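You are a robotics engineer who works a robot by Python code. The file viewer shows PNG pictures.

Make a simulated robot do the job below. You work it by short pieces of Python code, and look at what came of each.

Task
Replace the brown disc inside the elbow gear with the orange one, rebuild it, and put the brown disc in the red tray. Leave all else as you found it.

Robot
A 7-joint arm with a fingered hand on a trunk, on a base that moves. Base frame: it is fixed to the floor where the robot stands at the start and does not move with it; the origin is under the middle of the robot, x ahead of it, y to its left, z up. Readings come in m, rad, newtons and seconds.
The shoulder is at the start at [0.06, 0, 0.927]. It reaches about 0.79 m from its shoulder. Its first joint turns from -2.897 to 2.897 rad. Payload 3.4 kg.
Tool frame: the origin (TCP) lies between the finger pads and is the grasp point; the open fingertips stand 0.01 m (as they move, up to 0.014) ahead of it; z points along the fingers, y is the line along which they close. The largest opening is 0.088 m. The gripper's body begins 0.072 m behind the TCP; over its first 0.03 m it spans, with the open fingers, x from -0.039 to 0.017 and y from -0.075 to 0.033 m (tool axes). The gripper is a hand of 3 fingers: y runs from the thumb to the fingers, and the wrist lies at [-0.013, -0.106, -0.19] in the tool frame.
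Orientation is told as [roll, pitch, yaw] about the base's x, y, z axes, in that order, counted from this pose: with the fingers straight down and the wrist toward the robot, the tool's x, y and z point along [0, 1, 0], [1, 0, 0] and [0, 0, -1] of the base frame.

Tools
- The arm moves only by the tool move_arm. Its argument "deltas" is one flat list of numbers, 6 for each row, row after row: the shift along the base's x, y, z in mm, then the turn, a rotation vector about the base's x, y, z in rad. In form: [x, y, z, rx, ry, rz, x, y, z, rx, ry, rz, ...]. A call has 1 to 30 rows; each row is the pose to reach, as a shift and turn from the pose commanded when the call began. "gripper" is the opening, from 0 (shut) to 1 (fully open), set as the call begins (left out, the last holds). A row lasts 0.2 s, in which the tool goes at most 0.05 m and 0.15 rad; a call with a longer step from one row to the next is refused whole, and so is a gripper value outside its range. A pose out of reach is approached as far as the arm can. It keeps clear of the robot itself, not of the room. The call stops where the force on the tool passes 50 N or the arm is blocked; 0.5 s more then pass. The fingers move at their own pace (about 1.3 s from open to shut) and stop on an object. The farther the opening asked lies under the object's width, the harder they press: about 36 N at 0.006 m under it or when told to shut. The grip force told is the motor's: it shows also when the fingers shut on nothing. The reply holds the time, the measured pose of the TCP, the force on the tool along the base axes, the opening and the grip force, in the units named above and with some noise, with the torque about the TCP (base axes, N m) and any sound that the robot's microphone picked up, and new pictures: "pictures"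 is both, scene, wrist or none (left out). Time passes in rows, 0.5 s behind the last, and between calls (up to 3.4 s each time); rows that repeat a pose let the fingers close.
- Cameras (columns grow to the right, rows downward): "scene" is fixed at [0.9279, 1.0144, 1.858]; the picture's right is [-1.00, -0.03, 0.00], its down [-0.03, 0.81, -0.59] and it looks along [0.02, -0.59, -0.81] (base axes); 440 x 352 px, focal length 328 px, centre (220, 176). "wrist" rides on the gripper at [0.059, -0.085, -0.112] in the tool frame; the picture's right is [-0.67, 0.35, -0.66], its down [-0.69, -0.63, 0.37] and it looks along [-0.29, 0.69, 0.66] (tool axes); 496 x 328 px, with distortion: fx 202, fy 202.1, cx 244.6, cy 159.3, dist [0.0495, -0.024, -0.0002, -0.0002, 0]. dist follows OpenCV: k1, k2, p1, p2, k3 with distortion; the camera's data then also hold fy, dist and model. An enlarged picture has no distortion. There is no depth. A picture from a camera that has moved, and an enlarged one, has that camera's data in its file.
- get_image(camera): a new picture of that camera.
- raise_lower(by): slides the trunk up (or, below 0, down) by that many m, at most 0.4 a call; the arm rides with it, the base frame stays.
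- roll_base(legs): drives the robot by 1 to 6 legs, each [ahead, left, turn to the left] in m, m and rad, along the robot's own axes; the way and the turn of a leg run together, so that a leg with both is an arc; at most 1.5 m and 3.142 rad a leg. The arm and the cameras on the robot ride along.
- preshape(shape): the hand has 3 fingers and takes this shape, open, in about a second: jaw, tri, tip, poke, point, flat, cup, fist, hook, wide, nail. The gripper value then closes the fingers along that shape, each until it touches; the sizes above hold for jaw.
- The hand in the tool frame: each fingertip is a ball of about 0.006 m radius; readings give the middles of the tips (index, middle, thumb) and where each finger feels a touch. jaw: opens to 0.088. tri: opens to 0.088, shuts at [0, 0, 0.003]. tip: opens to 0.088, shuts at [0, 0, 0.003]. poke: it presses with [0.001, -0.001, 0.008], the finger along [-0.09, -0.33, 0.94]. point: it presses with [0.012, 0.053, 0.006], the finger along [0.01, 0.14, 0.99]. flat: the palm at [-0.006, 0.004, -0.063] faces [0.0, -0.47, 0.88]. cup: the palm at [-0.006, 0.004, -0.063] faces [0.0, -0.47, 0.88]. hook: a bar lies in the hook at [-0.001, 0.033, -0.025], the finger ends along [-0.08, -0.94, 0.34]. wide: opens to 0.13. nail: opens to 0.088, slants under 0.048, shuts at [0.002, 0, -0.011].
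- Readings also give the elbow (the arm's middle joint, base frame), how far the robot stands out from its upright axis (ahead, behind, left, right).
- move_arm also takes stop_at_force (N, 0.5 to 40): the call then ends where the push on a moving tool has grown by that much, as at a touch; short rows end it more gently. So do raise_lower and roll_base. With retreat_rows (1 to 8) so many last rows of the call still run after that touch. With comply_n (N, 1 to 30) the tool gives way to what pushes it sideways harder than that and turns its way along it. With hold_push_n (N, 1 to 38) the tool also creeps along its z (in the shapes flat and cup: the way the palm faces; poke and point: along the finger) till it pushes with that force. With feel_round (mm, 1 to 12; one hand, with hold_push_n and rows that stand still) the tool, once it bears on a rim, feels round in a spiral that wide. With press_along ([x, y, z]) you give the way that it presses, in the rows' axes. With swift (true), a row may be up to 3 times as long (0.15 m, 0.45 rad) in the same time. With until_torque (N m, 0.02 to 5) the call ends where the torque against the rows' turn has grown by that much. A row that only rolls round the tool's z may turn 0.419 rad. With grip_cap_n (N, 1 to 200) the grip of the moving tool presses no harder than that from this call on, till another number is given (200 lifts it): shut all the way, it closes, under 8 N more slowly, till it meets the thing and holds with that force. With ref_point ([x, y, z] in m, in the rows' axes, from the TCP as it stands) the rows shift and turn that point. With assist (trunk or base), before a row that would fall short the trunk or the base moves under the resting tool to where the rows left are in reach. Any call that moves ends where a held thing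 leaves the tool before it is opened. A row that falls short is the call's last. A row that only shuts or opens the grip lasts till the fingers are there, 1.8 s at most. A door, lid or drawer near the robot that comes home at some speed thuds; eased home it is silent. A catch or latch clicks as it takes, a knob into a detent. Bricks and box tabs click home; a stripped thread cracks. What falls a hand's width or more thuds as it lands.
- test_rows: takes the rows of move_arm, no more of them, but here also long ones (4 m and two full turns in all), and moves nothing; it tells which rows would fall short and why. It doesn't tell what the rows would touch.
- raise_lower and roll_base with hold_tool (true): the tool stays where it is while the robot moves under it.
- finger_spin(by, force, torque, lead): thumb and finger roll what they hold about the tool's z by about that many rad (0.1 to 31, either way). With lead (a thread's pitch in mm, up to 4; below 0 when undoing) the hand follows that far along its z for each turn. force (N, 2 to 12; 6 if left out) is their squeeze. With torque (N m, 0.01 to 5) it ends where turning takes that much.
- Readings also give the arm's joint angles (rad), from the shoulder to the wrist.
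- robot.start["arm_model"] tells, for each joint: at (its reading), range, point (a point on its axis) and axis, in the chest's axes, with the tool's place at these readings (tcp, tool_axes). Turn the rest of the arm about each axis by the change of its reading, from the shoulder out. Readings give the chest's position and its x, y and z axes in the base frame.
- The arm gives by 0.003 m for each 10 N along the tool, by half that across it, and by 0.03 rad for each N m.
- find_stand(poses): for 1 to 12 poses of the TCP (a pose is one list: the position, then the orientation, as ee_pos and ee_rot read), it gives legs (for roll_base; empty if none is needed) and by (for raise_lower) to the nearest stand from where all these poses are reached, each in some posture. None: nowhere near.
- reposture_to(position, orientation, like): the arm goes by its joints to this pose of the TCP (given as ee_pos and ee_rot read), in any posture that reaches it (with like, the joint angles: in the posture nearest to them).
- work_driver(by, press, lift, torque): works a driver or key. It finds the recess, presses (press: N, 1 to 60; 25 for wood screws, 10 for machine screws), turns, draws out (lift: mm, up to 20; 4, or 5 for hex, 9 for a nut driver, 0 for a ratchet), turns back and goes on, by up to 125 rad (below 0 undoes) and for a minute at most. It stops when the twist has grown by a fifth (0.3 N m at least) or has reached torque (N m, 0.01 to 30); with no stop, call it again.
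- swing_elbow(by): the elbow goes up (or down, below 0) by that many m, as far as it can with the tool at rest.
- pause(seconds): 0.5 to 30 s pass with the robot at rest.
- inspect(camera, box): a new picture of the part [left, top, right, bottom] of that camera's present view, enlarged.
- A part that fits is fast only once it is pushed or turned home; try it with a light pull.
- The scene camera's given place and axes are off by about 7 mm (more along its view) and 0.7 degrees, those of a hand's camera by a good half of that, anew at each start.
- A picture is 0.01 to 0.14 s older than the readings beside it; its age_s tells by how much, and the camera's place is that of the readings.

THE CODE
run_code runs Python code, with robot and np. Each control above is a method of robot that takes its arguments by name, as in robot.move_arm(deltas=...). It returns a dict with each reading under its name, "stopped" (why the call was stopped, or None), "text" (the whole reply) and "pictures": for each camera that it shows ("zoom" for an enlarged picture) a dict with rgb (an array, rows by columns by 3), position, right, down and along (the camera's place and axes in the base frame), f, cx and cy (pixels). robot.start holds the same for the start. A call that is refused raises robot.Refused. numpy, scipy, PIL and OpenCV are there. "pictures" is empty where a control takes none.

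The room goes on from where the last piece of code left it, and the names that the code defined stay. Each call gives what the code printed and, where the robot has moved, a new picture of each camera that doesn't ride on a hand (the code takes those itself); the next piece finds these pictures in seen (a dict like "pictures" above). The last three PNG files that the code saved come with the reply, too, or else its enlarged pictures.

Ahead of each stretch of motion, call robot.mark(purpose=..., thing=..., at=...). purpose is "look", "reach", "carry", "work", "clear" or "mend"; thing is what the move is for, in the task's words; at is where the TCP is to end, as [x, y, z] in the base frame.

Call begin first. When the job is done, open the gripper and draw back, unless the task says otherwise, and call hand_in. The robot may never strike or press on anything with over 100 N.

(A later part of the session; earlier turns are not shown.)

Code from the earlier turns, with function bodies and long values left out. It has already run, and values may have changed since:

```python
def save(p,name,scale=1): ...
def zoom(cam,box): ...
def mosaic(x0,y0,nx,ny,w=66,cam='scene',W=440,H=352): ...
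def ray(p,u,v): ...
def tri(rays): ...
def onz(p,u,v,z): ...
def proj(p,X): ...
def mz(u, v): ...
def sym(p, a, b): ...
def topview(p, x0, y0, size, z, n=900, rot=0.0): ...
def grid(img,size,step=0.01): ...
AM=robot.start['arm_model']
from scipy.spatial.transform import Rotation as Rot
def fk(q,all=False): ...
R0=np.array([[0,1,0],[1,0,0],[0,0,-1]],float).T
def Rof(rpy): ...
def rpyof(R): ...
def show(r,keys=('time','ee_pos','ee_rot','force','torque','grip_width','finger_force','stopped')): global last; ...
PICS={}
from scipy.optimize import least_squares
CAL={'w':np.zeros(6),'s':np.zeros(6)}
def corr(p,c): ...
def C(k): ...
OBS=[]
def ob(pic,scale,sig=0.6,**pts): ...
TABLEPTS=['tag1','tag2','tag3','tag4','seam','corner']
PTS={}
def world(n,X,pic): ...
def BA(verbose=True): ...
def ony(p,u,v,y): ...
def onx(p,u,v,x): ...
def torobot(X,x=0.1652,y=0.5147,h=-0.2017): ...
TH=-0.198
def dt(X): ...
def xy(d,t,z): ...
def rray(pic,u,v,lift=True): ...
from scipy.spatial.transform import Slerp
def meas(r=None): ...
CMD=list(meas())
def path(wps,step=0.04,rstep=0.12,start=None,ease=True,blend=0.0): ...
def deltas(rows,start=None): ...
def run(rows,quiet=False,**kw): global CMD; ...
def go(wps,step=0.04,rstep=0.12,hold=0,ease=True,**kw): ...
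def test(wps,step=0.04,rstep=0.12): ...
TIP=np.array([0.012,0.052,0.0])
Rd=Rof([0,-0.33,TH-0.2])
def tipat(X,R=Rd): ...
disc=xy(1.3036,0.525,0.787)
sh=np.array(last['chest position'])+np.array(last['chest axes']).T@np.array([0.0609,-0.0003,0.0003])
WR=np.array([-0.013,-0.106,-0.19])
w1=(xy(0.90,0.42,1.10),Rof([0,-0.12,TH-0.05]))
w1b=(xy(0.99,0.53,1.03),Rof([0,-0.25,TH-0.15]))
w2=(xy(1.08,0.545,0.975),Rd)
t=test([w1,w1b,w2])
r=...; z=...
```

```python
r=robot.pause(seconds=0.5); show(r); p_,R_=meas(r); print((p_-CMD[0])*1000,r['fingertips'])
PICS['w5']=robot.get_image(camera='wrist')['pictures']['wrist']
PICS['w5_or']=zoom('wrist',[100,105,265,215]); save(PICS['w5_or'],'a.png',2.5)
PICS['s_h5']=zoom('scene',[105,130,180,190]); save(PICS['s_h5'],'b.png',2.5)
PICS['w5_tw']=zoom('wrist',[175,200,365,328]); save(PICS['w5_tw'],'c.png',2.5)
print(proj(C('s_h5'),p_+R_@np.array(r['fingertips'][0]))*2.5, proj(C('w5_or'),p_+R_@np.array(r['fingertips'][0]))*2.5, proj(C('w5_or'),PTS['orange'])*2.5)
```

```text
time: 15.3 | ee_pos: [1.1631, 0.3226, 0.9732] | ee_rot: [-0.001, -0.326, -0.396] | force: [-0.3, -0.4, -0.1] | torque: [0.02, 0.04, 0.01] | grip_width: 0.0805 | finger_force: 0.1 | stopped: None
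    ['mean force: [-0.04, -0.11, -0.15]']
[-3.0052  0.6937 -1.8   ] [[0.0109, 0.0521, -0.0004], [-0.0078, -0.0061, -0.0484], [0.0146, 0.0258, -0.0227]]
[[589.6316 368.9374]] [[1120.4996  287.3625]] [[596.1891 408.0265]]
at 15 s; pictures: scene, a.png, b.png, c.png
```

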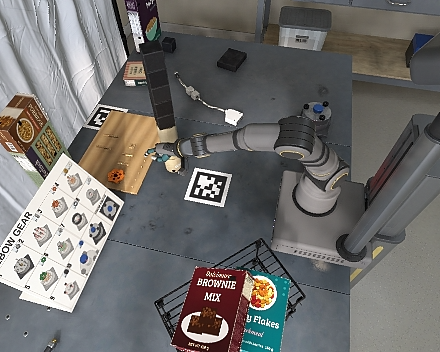

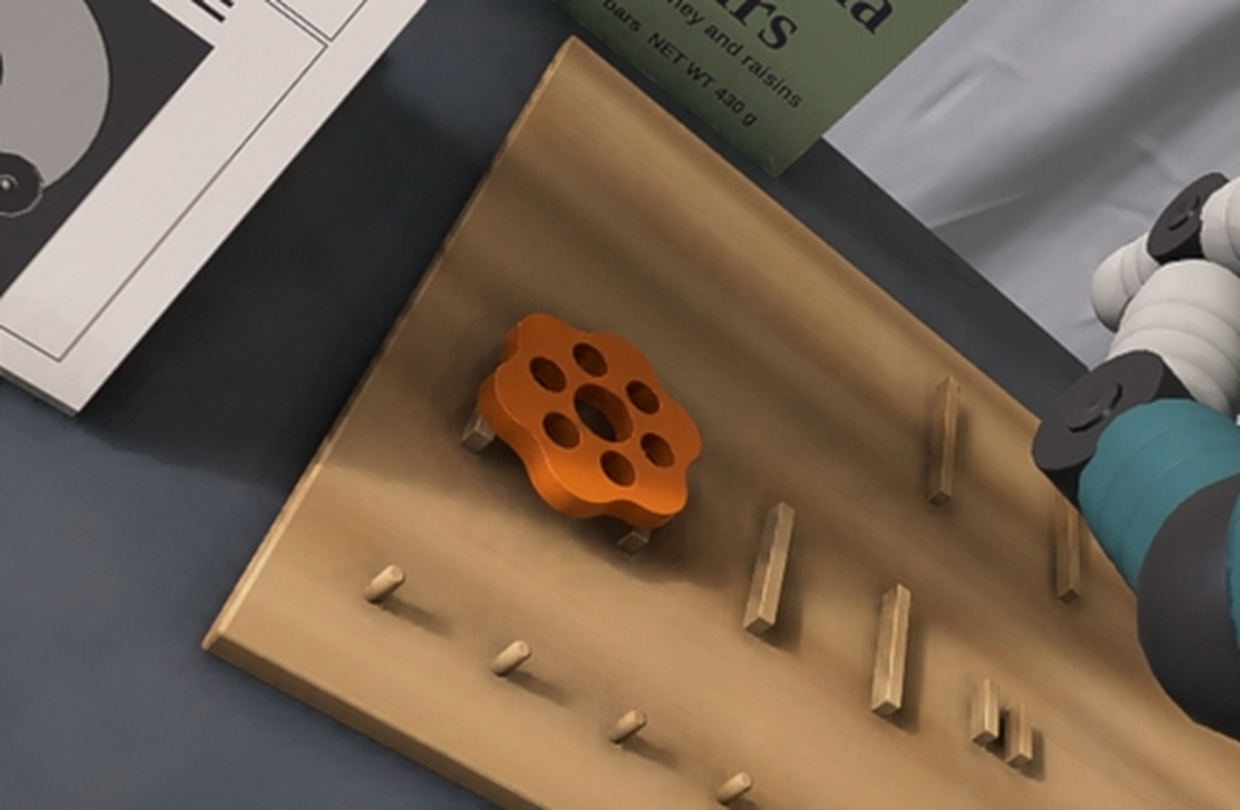

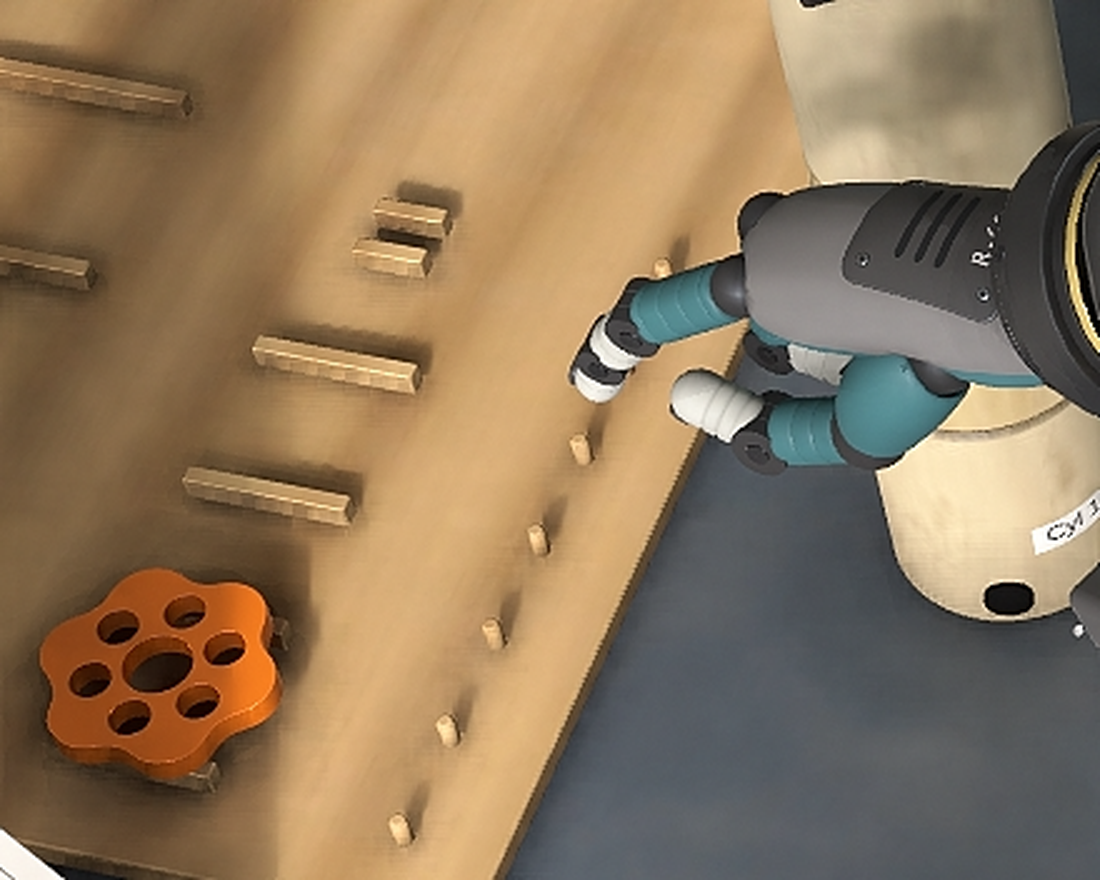

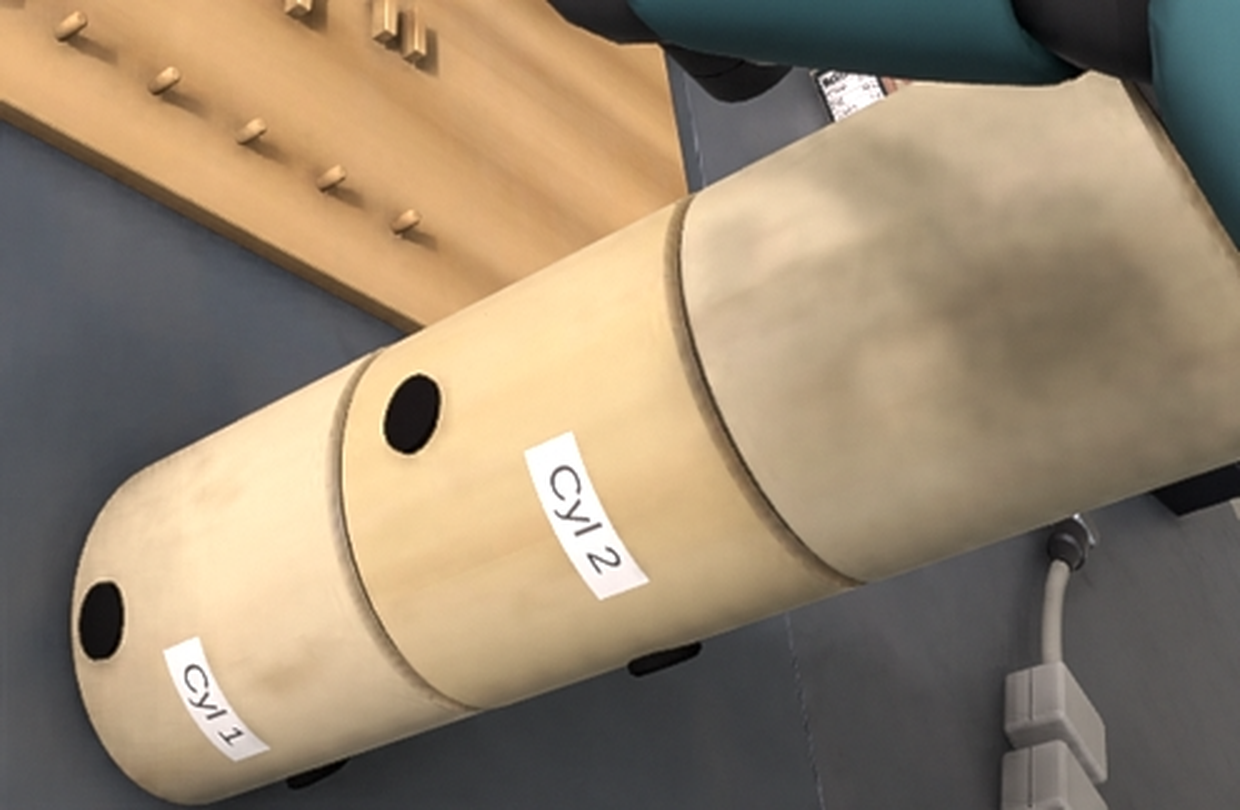

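```python
KNOWN={}
import inspect as _i
def BA(verbose=True,only=None):
    names=sorted({o[1] for o in OBS}); pics=sorted({o[0] for o in OBS if o[0][0]=='w'})
    grp=sorted({p.split('_')[0] for p in pics})
    x0=[]
    for n in names:
        if n in PTS: x0.append(PTS[n])
        elif n in KNOWN: x0.append(KNOWN[n][0])
        else: x0.append(tri([ray(C(o[0]),o[2],o[3]) for o in OBS if o[1]==n])[0])
    x0=np.r_[CAL['w'],CAL['s'],0.763,np.zeros(6*len(grp)),np.ravel(x0)]
    ng=13+6*len(grp)
    byp={}
    for i,o in enumerate(OBS): byp.setdefault(o[0],[]).append(i)
    UV=np.array([o[2:4] for o in OBS]);SG=np.array([o[4] for o in OBS])
    def res(x):
        P={n:x[ng+3*i:ng+3*i+3] for i,n in enumerate(names)}
        E=np.zeros((len(OBS),2))
        for pic,idx in byp.items():
            if pic[0]=='w':
                g=grp.index(pic.split('_')[0]); cam=corr(PICS[pic],x[:6]+x[13+6*g:19+6*g])
            else: cam=corr(PICS[pic],x[6:12])
            E[idx]=proj(cam,np.array([world(OBS[i][1],P[OBS[i][1]],pic) for i in idx]))
        out=list(((E-UV)/SG[:,None]).ravel())
        out+=list(x[:3]/0.003)+list(x[3:6]/0.006)+list(x[6:9]/0.008)+list(x[9:12]/0.012)
        out+=list(x[13:ng]/np.tile([.0005]*3+[.001]*3,len(grp)))
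        out+=[(P[n][2]-x[12])/0.0005 for n in TABLEPTS if n in P]
        for n,(X,s) in KNOWN.items():
            if n in P: out+=list((P[n]-X)/s)
        if 'B_f1' in P: out+=[(P['B_f1'][1]+P['B_f2'][1])/0.001]
        return np.array(out)
    s=least_squares(res,x0,loss='soft_l1',x_scale=0.001,max_nfev=40)
    x=s.x;CAL['w']=x[:6];CAL['s']=x[6:12]
    cov=np.linalg.pinv(s.jac.T@s.jac);sd=np.sqrt(np.diag(cov))
    for i,n in enumerate(names): PTS[n]=x[ng+3*i:ng+3*i+3]
    rr=res(x)
    if verbose:
        print('w',x[:6],sd[:6]);print('s',x[6:12],sd[6:12]);print('table',x[12],sd[12])
        for i,n in enumerate(names):
            if only is None or n in only: print(n,PTS[n],'dt',dt(PTS[n]),sd[ng+3*i:ng+3*i+3])
    for i,o in enumerate(OBS):
        if np.abs(rr[2*i:2*i+2]).max()>2.5: print('res',o[:2],rr[2*i:2*i+2])
    return x[12]
KNOWN['tip5']=(p_+R_@np.array(r['fingertips'][0]),0.001)
ob('s_h5',2.5,1.2,tip5=(596,380)); ob('w5_or',2.5,1.2,tip5=(1124,292))
ob('w5_or',2.5,orange=(603,413),bNL=(205,641),ribA=(760,615),ribB=(886,700),ribAf=(785,506),peg7=(395,573),peg6=(521,648),oh1=(562,430),oh2=(618,468),oh3=(656,451),oh4=(643,397),oh5=(589,360),oh6=(547,374))
ob('s_h5',2.5,orange=(158,664),ribA=(350,502),ribB=(415,370),ribAf=(186,474),peg7=(398,820),peg6=(445,721),oh1=(198,701),oh2=(225,649),oh3=(184,611),oh4=(118,627),oh5=(90,679),oh6=(130,717),dot1=(1008,598))
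ob('w5_tw',2.5,dot1=(101,620),dot2=(412,413)); ob('s_tag',2.5,dot1=(437,398),dot2=(377,250))
ob('w3',2.5,0.5,tag1=(302,236),tag2=(396,323),tag3=(317,394),tag4=(194,298),bNL=(400,148),bNR=(615,366),orange=(479,149))
zt=BA(only=['orange','ribA','ribB','ribAf','peg7','peg6','bNL','sheet','tip5','oh1','oh2','oh3','oh4','oh5','oh6','dot1','dot2','nutA','nutB','nutC','seam'])
```

```text
w [ 0.0002  0.0012  0.0045 -0.0071  0.0037  0.0041] [0.0012 0.0012 0.002  0.0021 0.0024 0.0017]
s [ 0.0037 -0.0026 -0.0084 -0.0081 -0.0081  0.0035] [0.0026 0.0035 0.0025 0.0028 0.002  0.0011]
table 0.761439543007991 0.0015890334102021896
bNL [1.2867 0.329  0.7676] dt [1.1969 0.5756 0.7676] [0.0016 0.0018 0.0019]
dot1 [1.1546 0.2121 0.7689] dt [1.0903 0.4351 0.7689] [0.0041 0.013  0.0175]
dot2 [1.1654 0.2145 0.8689] dt [1.1004 0.4396 0.8689] [0.0017 0.0031 0.0029]
nutA [ 0.5269 -0.0295  0.8588] dt [0.5224 0.0748 0.8588] [0.0017 0.0015 0.0015]
nutB [ 0.5874 -0.0963  0.8589] dt [0.5949 0.0211 0.8589] [0.0017 0.0016 0.0016]
nutC [ 0.4996 -0.1155  0.8589] dt [ 0.5125 -0.015   0.8589] [0.0018 0.0015 0.0016]
oh1 [1.3704 0.2659 0.7858] dt [1.2914 0.5303 0.7858] [0.0018 0.0019 0.0019]
oh2 [1.3667 0.2481 0.7858] dt [1.2912 0.5121 0.7858] [0.0018 0.002  0.002 ]
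oh3 [1.3814 0.235  0.7846] dt [1.3082 0.5021 0.7846] [0.0018 0.002  0.002 ]
oh4 [1.3983 0.2413 0.7855] dt [1.3235 0.5117 0.7855] [0.0019 0.002  0.002 ]
oh5 [1.4021 0.2593 0.7852] dt [1.3237 0.5301 0.7852] [0.0018 0.0019 0.0019]
oh6 [1.388  0.2719 0.7856] dt [1.3074 0.5396 0.7856] [0.0018 0.0019 0.0019]
orange [1.3843 0.2538 0.7855] dt [1.3074 0.5212 0.7855] [0.0017 0.0019 0.0018]
peg6 [1.3029 0.2669 0.7803] dt [1.2249 0.518  0.7803] [0.0017 0.0019 0.0021]
peg7 [1.3095 0.3001 0.7805] dt [1.2249 0.5518 0.7805] [0.0017 0.0018 0.002 ]
ribA [1.3434 0.1943 0.7814] dt [1.279  0.4547 0.7814] [0.0019 0.0025 0.0024]
ribAf [1.3949 0.1805 0.7764] dt [1.3322 0.4513 0.7764] [0.002  0.0024 0.0022]
ribB [1.3349 0.1439 0.7794] dt [1.2805 0.4037 0.7794] [0.002  0.0031 0.0028]
seam [0.3882 0.0527 0.7614] dt [0.3703 0.128  0.7614] [0.0018 0.0018 0.0016]
sheet [1.3306 0.3675 0.766 ] dt [1.2323 0.622  0.766 ] [0.0017 0.0018 0.002 ]
tip5 [1.2125 0.3141 0.9903] dt [1.1271 0.5465 0.9903] [0.001 0.001 0.001]
res ('w5_or', 'bNL') [ 5.0493 -0.7903]
res ('w5_or', 'ribB') [3.4032 0.3004]
res ('w3', 'tag2') [3.2791 1.0311]
at 15 s; pictures: none, as the robot has not moved
```

```python
OBS[:]=[o for o in OBS if not (o[0]=='w5_or' and o[1] in('bNL','ribB')) and not o[1].startswith('rib') and not o[1]=='dot1']
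def totool(X,p=p_,R=R_): return R.T@(X-p)
X,e=tri([ray(C('w5_or'),1100/2.5,407/2.5),ray(C('s_h5'),758/2.5,453/2.5)]); print('thumb IP hub',totool(X),e)
X,e=tri([ray(C('w5_or'),1184/2.5,216/2.5),ray(C('s_h5'),597/2.5,372/2.5)]); print('index DIP hub',totool(X),e)
X,e=tri([ray(C('w5'),665/2.5,467/2.5),ray(C('s_h5'),865/2.5,440/2.5)]); print('thumb MCP',totool(X),e)
def att(psi,phi,pit):
    # y at azimuth psi (deg, from the table normal), raised by pit; z swung forward about y by phi
    return Rot.from_euler('z',TH+np.radians(psi)).as_matrix()@Rot.from_euler('y',-np.radians(pit)).as_matrix()@Rot.from_euler('x',np.radians(phi)).as_matrix()@R0
TIP=np.array([0.0109,0.0521,-0.0004])
disc=PTS['orange'].copy()
sh2=sh-[0,0,0.052]
for psi,phi,pit in [(-10,0,19),(-15,10,17),(-20,15,16),(-25,20,14),(-30,25,12),(-35,30,10),(-40,35,8),(-30,25,15)]:
    R=att(psi,phi,pit); tip=disc+xy(0.002,0,-0.004); p=tip-R@TIP; w=p+R@WR
    f=R@np.array([0.01,0.14,0.99])
    print(psi,phi,pit,'wrist',dt(w),'arm %.4f'%np.linalg.norm(w-sh2),'incl %.0f'%np.degrees(np.arccos(-f[2]/np.linalg.norm(f))),'thumb z',(p+R@[0.0146,0.0258,-0.0227])[2].round(4),(p+R@[0.02,0.002,-0.027])[2].round(4),'cam',dt(p+R@[0.059,-0.085,-0.112]))
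for s,phi,pit,zc in [(0.021,52,3,0.7815),(0.035,50,5.5,0.7805),(0.035,45,5.5,0.7805),(0.035,40,5.5,0.7805)]:
    R=att(-60,phi,pit); p=disc+xy(-s,0,0); p[2]=zc; p=p-R@[0,0,0.003]; w=p+R@WR
    print(s,phi,'wrist',dt(w),'arm %.4f'%np.linalg.norm(w-sh2),'cam',dt(p+R@[0.059,-0.085,-0.112]),'body',dt(p+R@[-0.039,-0.075,-0.072]),dt(p+R@[-0.039,0.033,-0.072]))
for L in (0.0,0.004,0.008):
    R=att(-25,20,14); p=disc+xy(0.002+L,0,-0.004+0.052)-R@TIP
    print(L,np.linalg.norm(p+R@WR-sh)); test([(p+xy(-0.04,0,0.04),R),(p,R)])
```

```text
thumb IP hub [ 0.0203  0.0057 -0.0276] [np.float64(0.00039298538604402736), np.float64(0.0003929853860437879)]
index DIP hub [ 0.0167  0.049  -0.0162] [np.float64(0.0006672375818937049), np.float64(0.000667237581893808)]
thumb MCP [ 0.0119 -0.0152 -0.0429] [np.float64(0.00032670674151575257), np.float64(0.00032670674151578894)]
-10 0 19 wrist [1.0972 0.5343 0.9093] arm 0.5676 incl 27 thumb z 0.7941 0.7904 cam [1.1543 0.5974 0.8424]
-15 10 17 wrist [1.0971 0.5196 0.9099] arm 0.5677 incl 27 thumb z 0.7955 0.7934 cam [1.1566 0.5911 0.8545]
-20 15 16 wrist [1.096  0.522  0.9081] arm 0.5669 incl 29 thumb z 0.7959 0.7947 cam [1.1604 0.5941 0.8593]
-25 20 14 wrist [1.0962 0.5243 0.9082] arm 0.5669 incl 30 thumb z 0.7967 0.7967 cam [1.1652 0.5962 0.8661]
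-30 25 12 wrist [1.0954 0.5272 0.9069] arm 0.5664 incl 32 thumb z 0.7974 0.7985 cam [1.1696 0.5978 0.8718]
-35 30 10 wrist [1.0939 0.531  0.904 ] arm 0.5655 incl 35 thumb z 0.7978 0.8 cam [1.1735 0.5991 0.8766]
-40 35 8 wrist [1.0918 0.5362 0.8998] arm 0.5644 incl 39 thumb z 0.7981 0.8013 cam [1.1769 0.6002 0.8803]
-30 25 15 wrist [1.09   0.5303 0.8968] arm 0.5632 incl 34 thumb z 0.7958 0.7956 cam [1.1657 0.6    0.8634]
0.021 52 wrist [1.0919 0.5377 0.8844] arm 0.5681 cam [1.1938 0.5729 0.8942] body [1.1765 0.5452 0.793 ] [1.2305 0.4518 0.7986]
0.035 50 wrist [1.0789 0.5439 0.8839] arm 0.5556 cam [1.1809 0.5793 0.8909] body [1.1627 0.5461 0.7916] [1.2164 0.453  0.8019]
0.035 45 wrist [1.0874 0.5503 0.897 ] arm 0.5607 cam [1.1899 0.5849 0.8948] body [1.164  0.5476 0.7987] [1.2178 0.4545 0.809 ]
0.035 40 wrist [1.0969 0.5571 0.9092] arm 0.5676 cam [1.1991 0.5906 0.8978] body [1.1659 0.5495 0.8055] [1.2196 0.4564 0.8159]
0.0 0.5669312712300638
8 would fall short: row 8 (row 8: joint 1, 2 at its end (1 is at the shoulder); short by 0.017 m and 0.0 rad; another posture of the arm reaches the last pose; with assist the robot looks for a place from which the rows are in reach)
fingertips at the last pose, as now bent (base frame): [[1.387, 0.254, 0.832], [1.314, 0.265, 0.856], [1.36, 0.269, 0.848]]
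0.004 0.5708448243645073
8 would fall short: row 7, 8 (row 7: joint 1, 2 at its end (1 is at the shoulder); short by 0.006 m and 0.0 rad; another posture of the arm reaches the last pose; with assist the robot looks for a place from which the rows are in reach)
fingertips at the last pose, as now bent (base frame): [[1.391, 0.253, 0.832], [1.318, 0.264, 0.856], [1.364, 0.268, 0.848]]
0.008 0.5747595677402461
8 would fall short: row 7, 8 (row 7: joint 1, 2 at its end (1 is at the shoulder); short by 0.01 m and 0.0 rad; the last pose is in reach with the trunk moved by -0.05 m; with assist the robot looks for a place from which the rows are in reach)
fingertips at the last pose, as now bent (base frame): [[1.395, 0.252, 0.832], [1.322, 0.264, 0.856], [1.368, 0.267, 0.848]]
at 15 s; pictures: scene
```

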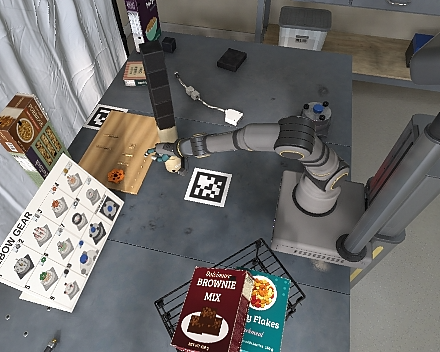

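```python
def chest(r=None):
    r=r or last
    return np.array(r['chest position']),np.array(r['chest axes']).T
def fkw(q,ch=None):
    c,A=ch or chest(); p,R,pts=fk(q,True)
    return c+A@p,A@R,[c+A@x for x in pts]
LO,HI=np.array(AM['range']).T
def ik(p,R,q0,w=None,ch=None):
    w=np.ones(7)*0.002 if w is None else np.array(w)
    def res(q):
        P,Rq,_=fkw(q,ch); return np.r_[(P-p)*5,Rot.from_matrix(Rq@R.T).as_rotvec(),w*(q-q0)]
    s=least_squares(res,np.clip(q0,LO+1e-3,HI-1e-3),bounds=(LO,HI))
    return s.x,np.linalg.norm(s.fun[:3])/5,np.linalg.norm(s.fun[3:6])
qn=np.array(last['joint angles']); print(fkw(qn)[0],last['ee_pos'])
Rg=att(-30,25,12)
for d_,z_ in [(0.97,1.03),(0.95,1.03),(0.94,1.02),(0.96,1.05)]:
    p=xy(d_,0.56,z_)
    qa,e,_=ik(p,Rg,qn); qb,e2,_=ik(p,Rg,np.array([0,0.05,0,2.2,0,-0.3,1.0]))
    print(d_,z_,qa,e,qb,e2)
    dev=[dt(fkw(qa+(qb-qa)*s)[0])-dt(p) for s in np.linspace(0,1,11)]
    print('   dev',np.min(dev,0),np.max(dev,0))
tip=disc+xy(0.002,0,-0.004); print(ik(tip-Rg@TIP+[0,0,0.052],Rg,np.array([0,1.4,0,0.6,0,0,1.0])))
Rp=att(-60,45,5.5); print(ik(disc+xy(-0.035,0,-0.005+0.052),Rp,np.array([0,1.4,0,0.6,0,0,1.0])))
```

```text
[1.1639 0.3219 0.9745] [1.1631, 0.3226, 0.9732]
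0.97 1.03 [ 2.4986  0.1554  2.5656  2.381   1.2457 -0.1937 -0.6784] 1.19714550873544e-05 [ 0.7509 -0.1816  0.7574  2.3812  0.0195 -0.0507  0.6688] 4.9975848834012214e-06
   dev [-0.0031 -0.     -0.0488] [0.0001 0.0055 0.    ]
0.95 1.03 [ 2.2161  0.312   2.3258  2.4565 -1.8163  0.3239  2.3067] 5.199007862461624e-06 [ 0.5406 -0.2463  0.5507  2.4564 -0.0518 -0.0476  0.7418] 2.496880969487236e-06
   dev [-0.0445 -0.     -0.1013] [0.     0.0098 0.    ]
0.94 1.02 [ 2.1332  0.3645  2.2513  2.5073 -1.9078  0.3803  2.3696] 4.992548753638586e-06 [ 0.5093 -0.2579  0.5255  2.5072  0.0176 -0.0844  0.6759] 2.2249744855125248e-06
   dev [-0.058  -0.     -0.1099] [-0.     0.012  0.   ]
0.96 1.05 [ 2.4734  0.2594  2.5656  2.3887 -1.5358  0.2442  2.0702] 4.954795826175821e-06 [ 0.4694 -0.2439  0.4759  2.3887 -0.2147  0.0271  0.8896] 2.130405904735385e-06
   dev [-0.0273 -0.0029 -0.097 ] [0.     0.0079 0.    ]
(array([-0.0098,  1.4674, -0.0899,  0.5787, -0.1532,  0.154 ,  0.8126]), np.float64(4.815589994324502e-07), np.float64(2.6523559975581568e-06))
(array([-0.2833,  1.5672, -0.8165,  0.6411,  0.1846,  0.1513,  1.7464]), np.float64(1.3244509640452023e-06), np.float64(2.0489898740135404e-05))
at 15 s; pictures: none, as the robot has not moved
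```

```python
TOW=np.array([1.098,0.407])
HP=np.array([[0.0109,0.0521,0],[-0.024,0.058,0.0],[-0.039,0.033,-0.072],[-0.039,-0.075,-0.072],[-0.039,0.033,-0.1],[-0.05,-0.07,-0.14],[-0.05,-0.106,-0.19],[0.07,-0.085,-0.112]])
def clear(p,R): return min(np.linalg.norm(dt(p+R@h)[:2]-TOW) for h in HP)-0.042
for d_,t_,z_ in [(1.0,0.56,1.02),(1.08,0.555,0.975),(1.13,0.55,0.95)]:
    p=xy(d_,t_,z_); qb,e,_=ik(p,Rg,np.array([0,0.3,0,2.0,0,-0.1,1.0]))
    print(d_,qb,e)
    for s in np.linspace(0,1,9):
        P,R,pts=fkw(qn+(qb-qn)*s); print('   ',dt(P),'%.3f'%clear(P,R))
```

```text
1.0 [-0.0362  0.0039  0.0021  2.2766  0.9027 -0.1356 -0.2874] 8.533987630279431e-06
    [1.0778 0.5445 0.9745] 0.058
    [1.0776 0.5579 1.0419] 0.074
    [1.0688 0.5674 1.0992] 0.084
    [1.0559 0.5697 1.1381] 0.083
    [1.0438 0.5661 1.1536] 0.077
    [1.0344 0.5607 1.145 ] 0.070
    [1.0264 0.5575 1.1152] 0.067
    [1.0159 0.5579 1.0708] 0.070
    [1.   0.56 1.02] 0.078
1.08 [-0.3342  0.3916 -0.3558  1.97   -0.0008 -0.1406  0.6993] 8.300950563053498e-07
    [1.0778 0.5445 0.9745] 0.058
    [1.0873 0.5666 1.0778] 0.077
    [1.0812 0.5761 1.1576] 0.083
    [1.074  0.5702 1.1998] 0.074
    [1.075  0.5577 1.1995] 0.056
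    [1.0828 0.5496 1.1611] 0.039
    [1.0891 0.5499 1.0979] 0.032
    [1.0874 0.5541 1.0289] 0.034
    [1.08  0.555 0.975] 0.042
1.13 [-0.215   0.5952 -0.259   1.7349 -0.0851 -0.1168  0.7892] 4.351663942341152e-07
    [1.0778 0.5445 0.9745] 0.058
    [1.0939 0.5691 1.0942] 0.077
    [1.0905 0.5752 1.1857] 0.077
    [1.0874 0.5613 1.2325] 0.058
    [1.0963 0.5407 1.2286] 0.029
    [1.1143 0.5286 1.1795] 0.005
    [1.1298 0.5306 1.1013] -0.005
    [1.134  0.5407 1.0166] 0.006
    [1.13 0.55 0.95] 0.026
at 15 s; pictures: none, as the robot has not moved
```

```python
pb=xy(0.99,0.56,1.02)
robot.mark(purpose='mend',thing='arm posture for reaching the orange disc',at=list(pb))
r=go([(pb,Rg)]); qn=np.array(r['joint angles']); print(qn,dt(r['elbow']))
qb,e,_=ik(pb,Rg,np.array([0,0.0,0,2.3,0,-0.1,0.7]),w=[.01,.002,.01,.002,.004,.002,.002]); print(qb,e)
for s in np.linspace(0,1,9):
    P,R,pts=fkw(qn+(qb-qn)*s); print('   ',dt(P),'%.3f'%clear(P,R),dt(pts[3]))
```

```text
time: 17.1 | ee_pos: [1.0812, 0.3546, 1.0193] | ee_rot: [0.434, -0.208, -0.721] | force: [1.0, -0.7, 0.3] | torque: [-0.01, 0.01, 0.01] | grip_width: 0.0805 | finger_force: 0.0 | stopped: None
    ["joints allow a turn about the tool's z of: [3.142, -6.283]"]
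    err mm [ 0.3857  0.283  -0.7   ] rot [-0.0008  0.0026  0.0001] chest z 1.0771
[ 1.381 -0.157  1.375  2.311 -0.246 -0.082  0.953] [0.5693 0.5818 1.3345]
[-0.0101 -0.0301  0.0293  2.3153  0.8806 -0.1385 -0.2636] 1.7610241519978722e-05
    [0.9905 0.5588 1.0197] 0.082 [0.5679 0.5788 1.3356]
    [0.9925 0.561  1.0302] 0.082 [0.5625 0.5732 1.3369]
    [0.9939 0.5625 1.0376] 0.083 [0.5588 0.5672 1.3379]
    [0.9947 0.5632 1.0418] 0.083 [0.5569 0.561  1.3387]
    [0.995  0.5633 1.0428] 0.083 [0.5566 0.555  1.3391]
    [0.9947 0.5629 1.0406] 0.083 [0.5578 0.5497 1.3393]
    [0.9938 0.5622 1.0358] 0.083 [0.5603 0.5453 1.3393]
    [0.9923 0.5612 1.0287] 0.083 [0.5637 0.5421 1.3391]
    [0.99 0.56 1.02] 0.083 [0.5676 0.5402 1.3387]
at 17 s; pictures: scene
```

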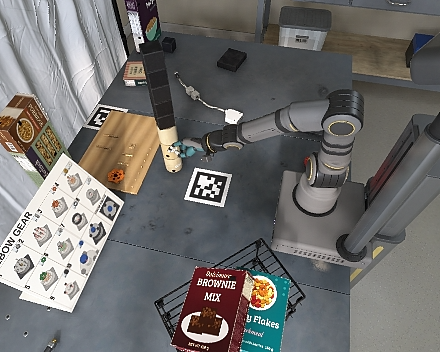

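```python
tip=disc+xy(0.002,0,-0.004)
for L in (0.0,0.004):
    p=tip-Rg@TIP+xy(L,0,0.052)
    test([(p+xy(-0.06,0.015,0.05),Rg),(p,Rg)])
```

```text
10 every row is in reach
fingertips at the last pose, as now bent (base frame): [[1.387, 0.254, 0.832], [1.314, 0.268, 0.855], [1.361, 0.269, 0.849]]
10 every row is in reach
fingertips at the last pose, as now bent (base frame): [[1.391, 0.253, 0.832], [1.318, 0.267, 0.855], [1.365, 0.268, 0.849]]
at 17 s; pictures: scene
```

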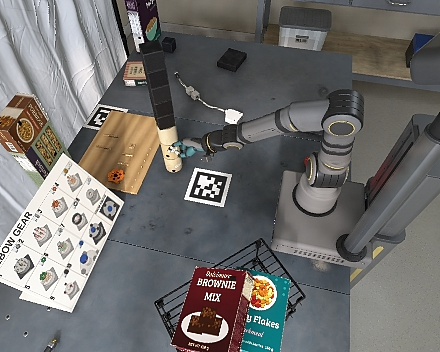

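```python
FD=Rg@np.array([0.01,0.14,0.99]); FD/=np.linalg.norm(FD)
hov=tip-Rg@TIP-FD*0.028
robot.mark(purpose='reach',thing='orange disc',at=list(hov))
r=robot.raise_lower(by=-0.048); show(r); print(r['chest position'])
CMD[0]=CMD[0]+[0,0,-0.048]; print((meas()[0]-CMD[0])*1000)
wps=[(xy(1.17,0.562,0.875),Rg),(hov,Rg)]
print([round(clear(*x),3) for x in path(wps,0.035)])
t=test(wps,0.035)
if 'fall short' not in t['text']:
    r=go(wps,0.035,pictures='wrist'); print(r['joint angles'],dt(r['elbow']),r['fingertips'])
    PICS['w6']=r['pictures']['wrist']; save(PICS['w6'],'a.png',2)
    PICS['w6_or']=zoom('wrist',[185,115,325,205]); save(PICS['w6_or'],'b.png',2.5)
    PICS['s_h6']=zoom('scene',[90,140,165,200]); save(PICS['s_h6'],'c.png',2.5)
```

```text
time: 18.2 | ee_pos: [1.0822, 0.3541, 0.971] | ee_rot: [0.433, -0.21, -0.721] | force: [0.1, 0.2, 0.4] | torque: [0.01, 0.0, 0.0] | grip_width: 0.0805 | finger_force: 0.0 | stopped: None
[0.577, 0.4352, 1.0283]
[ 1.3857 -0.217  -1.    ]
[np.float64(0.075), np.float64(0.066), np.float64(0.056), np.float64(0.042), np.float64(0.037), np.float64(0.041), np.float64(0.052), np.float64(0.059), np.float64(0.05), np.float64(0.042), np.float64(0.04)]
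11 every row is in reach
fingertips at the last pose, as now bent (base frame): [[1.373, 0.251, 0.804], [1.3, 0.266, 0.826], [1.346, 0.267, 0.82]]
time: 21.3 | ee_pos: [1.3255, 0.2776, 0.7857] | ee_rot: [0.433, -0.208, -0.721] | force: [0.3, 0.6, -0.7] | torque: [0.0, 0.01, 0.0] | grip_width: 0.0805 | finger_force: 0.1 | stopped: None
    ["joints allow a turn about the tool's z of: [0.0, 0.0]"]
    err mm [-2.211   1.491  -3.7845] rot [-0.0015  0.0032 -0.0001] chest z 1.0298
[2.852, -1.421, 2.379, 0.848, -1.478, -0.262, 2.754] [0.7954 0.5903 1.0438] [[0.0109, 0.0521, -0.0004], [-0.0078, -0.0061, -0.0484], [0.0146, 0.0258, -0.0227]]
at 21 s; pictures: scene, a.png, b.png, c.png
```

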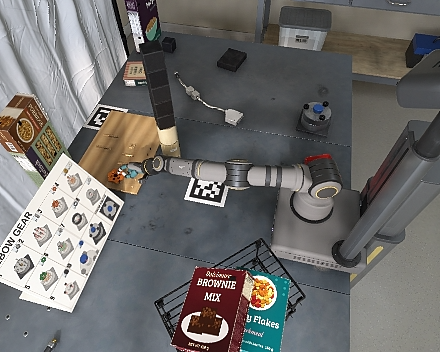

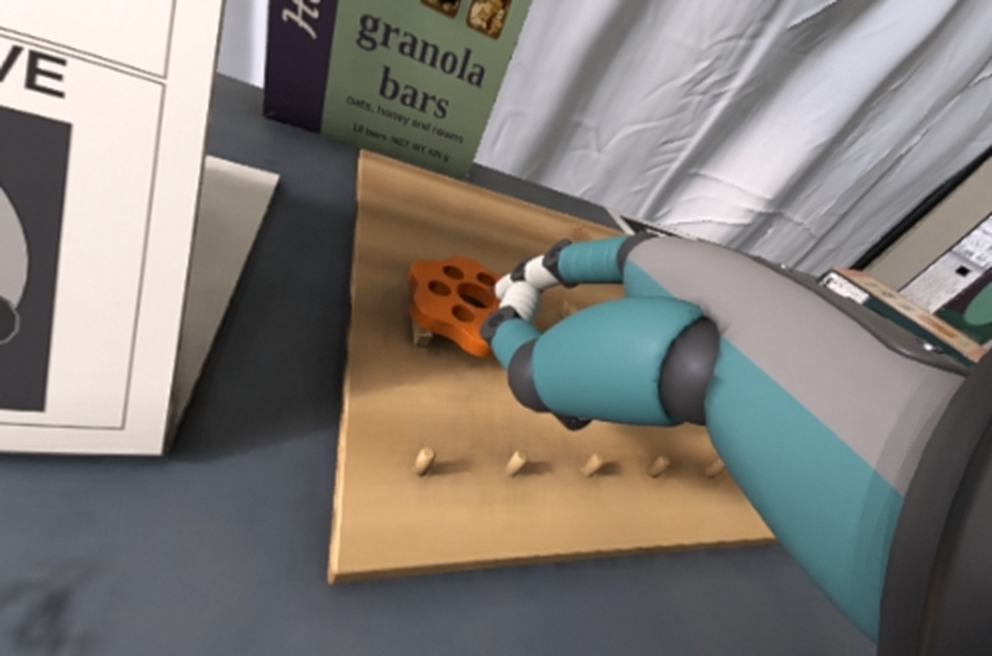

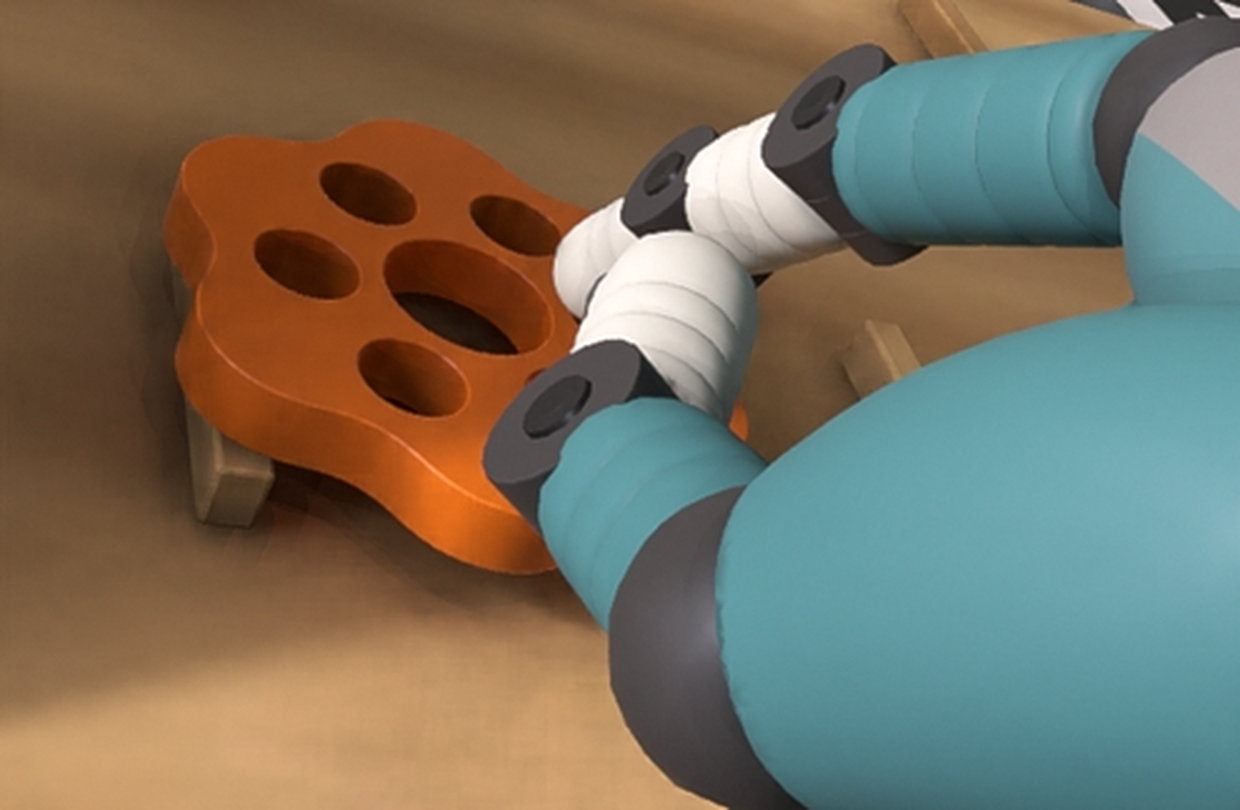

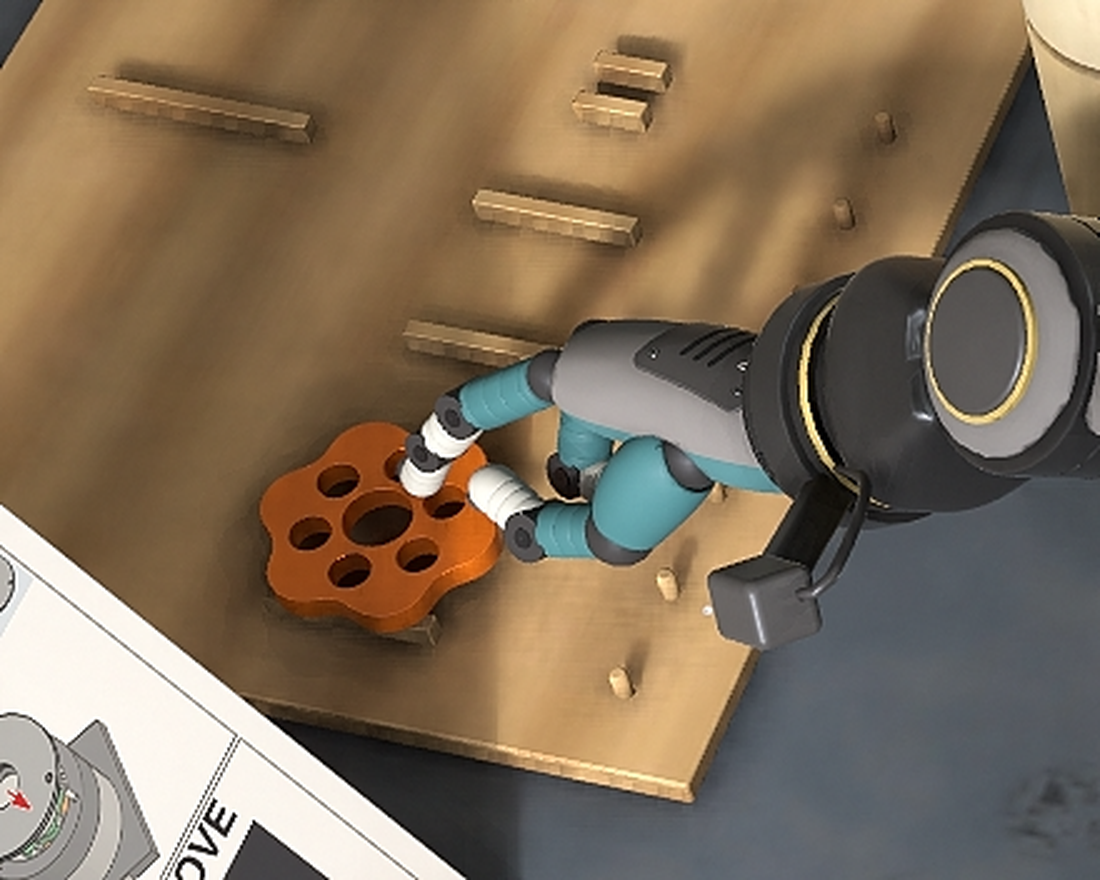

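```python
p6,R6=meas()
KNOWN['tip6']=(p6+R6@TIP,0.001)
ob('w6_or',2.5,orange=(469,297),oh1=(413,377),oh6=(307,264),oh5=(368,194)); ob('w6_or',2.5,1.2,tip6=(596,272))
ob('s_h6',2.5,orange=(377,517),oh1=(417,555),oh6=(349,571),oh5=(310,533),oh4=(338,481)); ob('s_h6',2.5,1.2,tip6=(421,477))
ob('w6',2,0.5,bNL=(333,577),peg7=(428,454),peg6=(521,456))
zt=BA(only=['orange','peg7','peg6','bNL','tip6'])
X,e=tri([ray(C('w6'),573/2,418/2),ray(C('s_h6'),566/2.5,475/2.5)]); print('middle joint',dt(X),totool(X,p6,R6),e)
print('rib end',dt(tri([ray(C('w6_or'),244/2.5,474/2.5),ray(C('s_h6'),436/2.5,622/2.5)])[0]),dt(onz(C('w6_or'),228/2.5,525/2.5,0.769)))
disc=PTS['orange'].copy(); tip=disc+xy(0.002,0,-0.004)
ERR=p6-CMD[0]
test([(tip-Rg@TIP-ERR,Rg)],0.01)
```

```text
w [-0.0006  0.0009  0.0035 -0.0081  0.0047  0.0037] [0.0009 0.0009 0.0016 0.0015 0.0019 0.0016]
s [ 0.0042 -0.0012 -0.0092 -0.0073 -0.0082  0.004 ] [0.0024 0.0033 0.0021 0.0025 0.0018 0.0009]
table 0.7612769805496024 0.001292704187456159
bNL [1.2871 0.3289 0.7679] dt [1.1972 0.5757 0.7679] [0.0012 0.0012 0.0015]
orange [1.3849 0.253  0.7843] dt [1.308  0.5205 0.7843] [0.0013 0.0012 0.0011]
peg6 [1.3033 0.2664 0.7788] dt [1.2254 0.5175 0.7788] [0.0013 0.0013 0.0015]
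peg7 [1.3096 0.2999 0.7795] dt [1.2251 0.5517 0.7795] [0.0013 0.0012 0.0015]
tip6 [1.369  0.2519 0.801 ] dt [1.2927 0.5163 0.801 ] [0.0009 0.0008 0.0008]
res ('w3', 'tag2') [3.3679 1.0071]
middle joint [1.2717 0.468  0.7516] [-0.0577  0.0473  0.0227] [np.float64(0.01010893263079583), np.float64(0.010108932630796243)]
rib end [1.2816 0.5459 0.7773] [1.283  0.5449 0.769 ]
4 would fall short: row 2, 3, 4 (row 2: joint 1, 2 at its end (1 is at the shoulder); short by 0.008 m and 0.0 rad; another posture of the arm reaches the last pose; with assist the robot looks for a place from which the rows are in reach)
fingertips at the last pose, as now bent (base frame): [[1.39, 0.252, 0.783], [1.317, 0.266, 0.805], [1.363, 0.267, 0.799]]
at 21 s; pictures: scene
```

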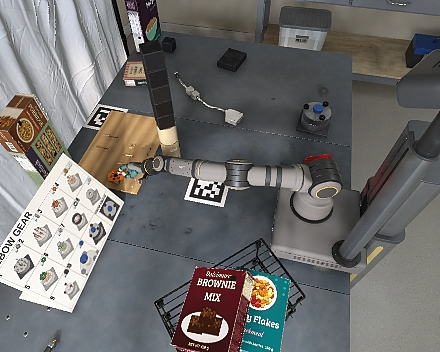

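```python
def ontool(pic,u,v,axis,val,p,R):
    o,d=ray(pic,u,v); o=R.T@(o-p); d=R.T@d; return o+d*(val-o[axis])/d[axis]
A_=ontool(C('s_h6'),566/2.5,475/2.5,0,-0.009,p6,R6); B_=ontool(C('w6'),573/2,415/2,0,-0.009,p6,R6)
pf=tip-Rg@TIP
print(A_,dt(pf+Rg@A_),B_,dt(pf+Rg@B_))
qa=np.array([1.381,-0.157,1.375,2.311,-0.246,-0.082,0.953])
pb=xy(0.99,0.565,0.972)
for d_,z_ in [(1.04,0.945),(1.06,0.93)]:
    pc=xy(d_,0.575,z_)
    qb,e,_=ik(pc,Rg,np.array([-0.5,0.3,-0.5,2.1,0,-0.1,0.8]),w=[.01,.002,.002,.002,.002,.002,.002]); print(qb,e)
    for s in np.linspace(0,1,7):
        P,R,pts=fkw(qa+(qb-qa)*s); print('   ',dt(P),'%.3f'%clear(P,R),dt(pts[3]))
```

```text
[-0.009   0.0213 -0.0223] [1.2682 0.5132 0.7851] [-0.009  -0.0126 -0.0399] [1.2329 0.5249 0.7937]
[-0.548   0.2279 -0.5003  2.1401  0.4111 -0.1477  0.3038] 3.5139715147253697e-06
    [0.9924 0.5596 0.972 ] 0.081 [0.5699 0.5795 1.2883]
    [1.0034 0.5681 0.9949] 0.083 [0.5658 0.5609 1.2909]
    [1.0124 0.5732 0.9999] 0.085 [0.572  0.5451 1.291 ]
    [1.0203 0.576  0.9898] 0.085 [0.586  0.5367 1.2891]
    [1.027  0.5773 0.9712] 0.084 [0.6032 0.5383 1.2857]
    [1.033  0.5768 0.953 ] 0.082 [0.6185 0.5504 1.2814]
    [1.04  0.575 0.945] 0.079 [0.6271 0.5715 1.2768]
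[-0.5286  0.338  -0.4986  2.0625  0.1612 -0.1576  0.5898] 1.2487968303888393e-06
    [0.9924 0.5596 0.972 ] 0.081 [0.5699 0.5795 1.2883]
    [1.0071 0.5687 0.9972] 0.082 [0.5681 0.5567 1.2909]
    [1.0196 0.5733 1.0002] 0.082 [0.5791 0.5385 1.2902]
    [1.0308 0.5758 0.9849] 0.082 [0.5989 0.5304 1.2865]
    [1.0403 0.5768 0.96  ] 0.075 [0.6216 0.5355 1.2806]
    [1.0491 0.576  0.9374] 0.070 [0.6409 0.5539 1.2734]
    [1.06  0.575 0.93 ] 0.069 [0.6507 0.5833 1.2656]
at 21 s; pictures: none, as the robot has not moved
```

```python
Rd=att(-10,0,19)
pb=xy(0.985,0.57,0.975)
wps=[(xy(1.17,0.565,0.875),Rg),(pb,Rd)]
print([round(clear(*x),3) for x in path(wps,0.04)])
robot.mark(purpose='mend',thing='arm posture for reaching the orange disc',at=list(pb))
r=go(wps,0.04); qa=np.array(r['joint angles']); print(qa,dt(r['elbow']))
pc=xy(1.05,0.575,0.94)
qb,e,_=ik(pc,Rd,np.array([-0.3,0.3,-0.3,2.1,0,-0.1,0.4]),w=[.01,.002,.002,.002,.002,.002,.002]); print(qb,e)
for s in np.linspace(0,1,9):
    P,R,pts=fkw(qa+(qb-qa)*s); print('   ',dt(P),'%.3f'%clear(P,R),dt(pts[3]))
```

```text
[np.float64(0.043), np.float64(0.055), np.float64(0.057), np.float64(0.051), np.float64(0.049), np.float64(0.057), np.float64(0.072), np.float64(0.083), np.float64(0.095), np.float64(0.102)]
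time: 23.9 | ee_pos: [1.0797, 0.3666, 0.9731] | ee_rot: [0.0, -0.33, -0.37] | force: [0.4, 0.3, -0.3] | torque: [0.04, -0.02, -0.01] | grip_width: 0.0805 | finger_force: 0.0 | stopped: None
    ["joints allow a turn about the tool's z of: [0.0, -6.283]"]
    err mm [ 1.821   1.4949 -1.9   ] rot [0.0006 0.0015 0.0025] chest z 1.0284
[ 1.456 -0.611  1.433  2.292 -1.319 -0.251  1.883] [0.5581 0.6908 1.2427]
[-0.3371  0.266  -0.2055  2.0581  1.0839 -0.2551 -0.8469] 4.871003776750057e-06
    [0.9861 0.5707 0.9722] 0.103 [0.5583 0.6882 1.2446]
    [1.0025 0.6018 1.0388] 0.129 [0.5334 0.659  1.2625]
    [1.012  0.6138 1.0886] 0.139 [0.5216 0.6256 1.2761]
    [1.0217 0.6107 1.1143] 0.132 [0.5233 0.5928 1.2853]
    [1.0341 0.6002 1.1128] 0.117 [0.537  0.5656 1.29  ]
    [1.0469 0.5894 1.0863] 0.101 [0.5597 0.5477 1.2906]
    [1.0554 0.582  1.0419] 0.091 [0.5872 0.5416 1.2872]
    [1.0564 0.578  0.9895] 0.090 [0.6149 0.548  1.2805]
    [1.05  0.575 0.94 ] 0.093 [0.6385 0.5664 1.2711]
at 24 s; pictures: scene
```

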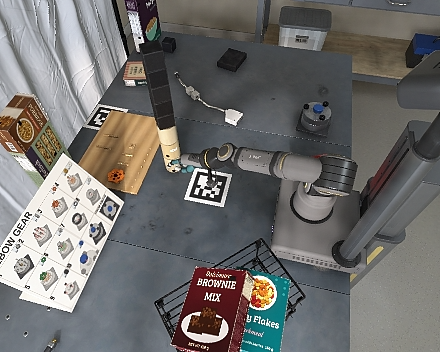

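```python
qb,e,_=ik(pc,Rd,np.array([-0.75,0.4,-0.7,2.06,-0.3,-0.15,0.6]),w=[.01,.002,.002,.002,.001,.002,.001]); print(qb,e)
cl=[]
for s in np.linspace(0,1,9):
    P,R,pts=fkw(qa+(qb-qa)*s); cl.append(clear(P,R)); print('   ',dt(P),'%.3f'%clear(P,R),dt(pts[3]))
if min(cl)>0.06:
    robot.mark(purpose='mend',thing='arm posture for reaching the orange disc',at=list(pc))
    r=robot.reposture_to(position=list(pc),orientation=list(rpyof(Rd)),like=list(qb)); show(r); print(r['joint angles'],dt(r['elbow']),r['chest position'])
    CMD=[pc.copy(),Rd.copy()]; print((meas()[0]-pc)*1000)
    FD=Rd@np.array([0.01,0.14,0.99]); FD/=np.linalg.norm(FD)
    pf=tip-Rd@TIP
    test([(xy(1.17,0.55,0.86),Rd),(pf-FD*0.028,Rd),(pf+xy(0.003,0,0.003),Rd)],0.035)
```

```text
[-0.7838  0.3309 -0.6982  2.0581  0.8302 -0.1512 -0.4886] 2.2917419972095854e-06
    [0.9861 0.5707 0.9722] 0.103 [0.5583 0.6882 1.2446]
    [1.0011 0.6002 1.0496] 0.127 [0.5274 0.6548 1.2644]
    [1.0085 0.6076 1.0999] 0.131 [0.5148 0.6157 1.2787]
    [1.0183 0.6008 1.116 ] 0.120 [0.5204 0.5793 1.2875]
    [1.0316 0.5909 1.0991] 0.104 [0.5406 0.553  1.291 ]
    [1.0437 0.5841 1.0584] 0.090 [0.5694 0.5416 1.2898]
    [1.0499 0.5806 1.008 ] 0.085 [0.5992 0.5472 1.2847]
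    [1.0504 0.5777 0.9639] 0.087 [0.6228 0.5684 1.2766]
    [1.05  0.575 0.94 ] 0.093 [0.6341 0.6013 1.2664]
time: 27.6 | ee_pos: [1.1417, 0.3573, 0.9403] | ee_rot: [0.004, -0.335, -0.374] | force: [0.1, -0.1, 0.0] | torque: [0.0, 0.02, 0.02] | grip_width: 0.0805 | finger_force: 0.0 | stopped: None
[-0.775, 0.328, -0.689, 2.059, 0.819, -0.154, -0.478] [0.6353 0.5978 1.2653] [0.5769, 0.435, 1.0286]
[-0.8926  0.0786  0.3   ]
10 every row is in reach
fingertips at the last pose, as now bent (base frame): [[1.39, 0.252, 0.783], [1.317, 0.26, 0.809], [1.361, 0.268, 0.796]]
at 28 s; pictures: scene
```

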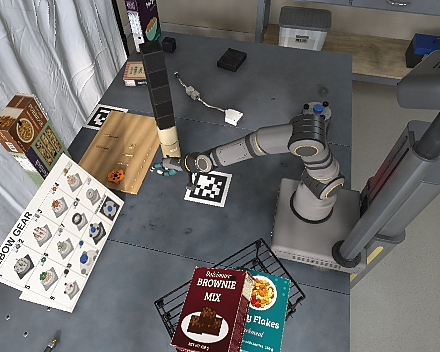

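```python
wps=[(xy(1.17,0.552,0.86),Rd),(pf-FD*0.022+[0,0,0.002],Rd)]
print([round(clear(*x),3) for x in path(wps,0.035)])
robot.mark(purpose='reach',thing='orange disc',at=list(pf))
r=go(wps,0.035); print(r['joint angles'],dt(r['elbow']),r['fingertips'])
p7,R7=meas(); print('tip',dt(p7+R7@TIP))
PICS['w7_or']=zoom('wrist',[185,115,325,205]); save(PICS['w7_or'],'b.png',2.5)
PICS['s_h7']=zoom('scene',[90,140,165,200]); save(PICS['s_h7'],'c.png',2.5)
print(proj(C('w7_or'),PTS['orange'])*2.5, proj(C('s_h7'),p7+R7@TIP)*2.5)
```

```text
[np.float64(0.088), np.float64(0.078), np.float64(0.075), np.float64(0.076), np.float64(0.081), np.float64(0.066), np.float64(0.054), np.float64(0.048), np.float64(0.047)]
time: 29.9 | ee_pos: [1.3266, 0.2642, 0.7832] | ee_rot: [0.003, -0.331, -0.375] | force: [-0.7, -0.6, 1.2] | torque: [0.0, -0.02, 0.02] | grip_width: 0.0805 | finger_force: 0.1 | stopped: None
    ["joints allow a turn about the tool's z of: [0.0, -0.524]"]
    err mm [-1.1055  0.3806 -1.3656] rot [ 0.0029 -0.0005 -0.0015] chest z 1.0282
[-0.188, 1.384, -0.489, 0.766, 0.672, 0.11, -0.129] [0.8011 0.572  1.0484] [[0.0109, 0.0521, -0.0004], [-0.0078, -0.0061, -0.0484], [0.0146, 0.0258, -0.0227]]
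tip [1.299  0.5221 0.8005]
[[489.1088 301.7479]] [[390.3018 492.985 ]]
at 30 s; pictures: scene, b.png, c.png
```

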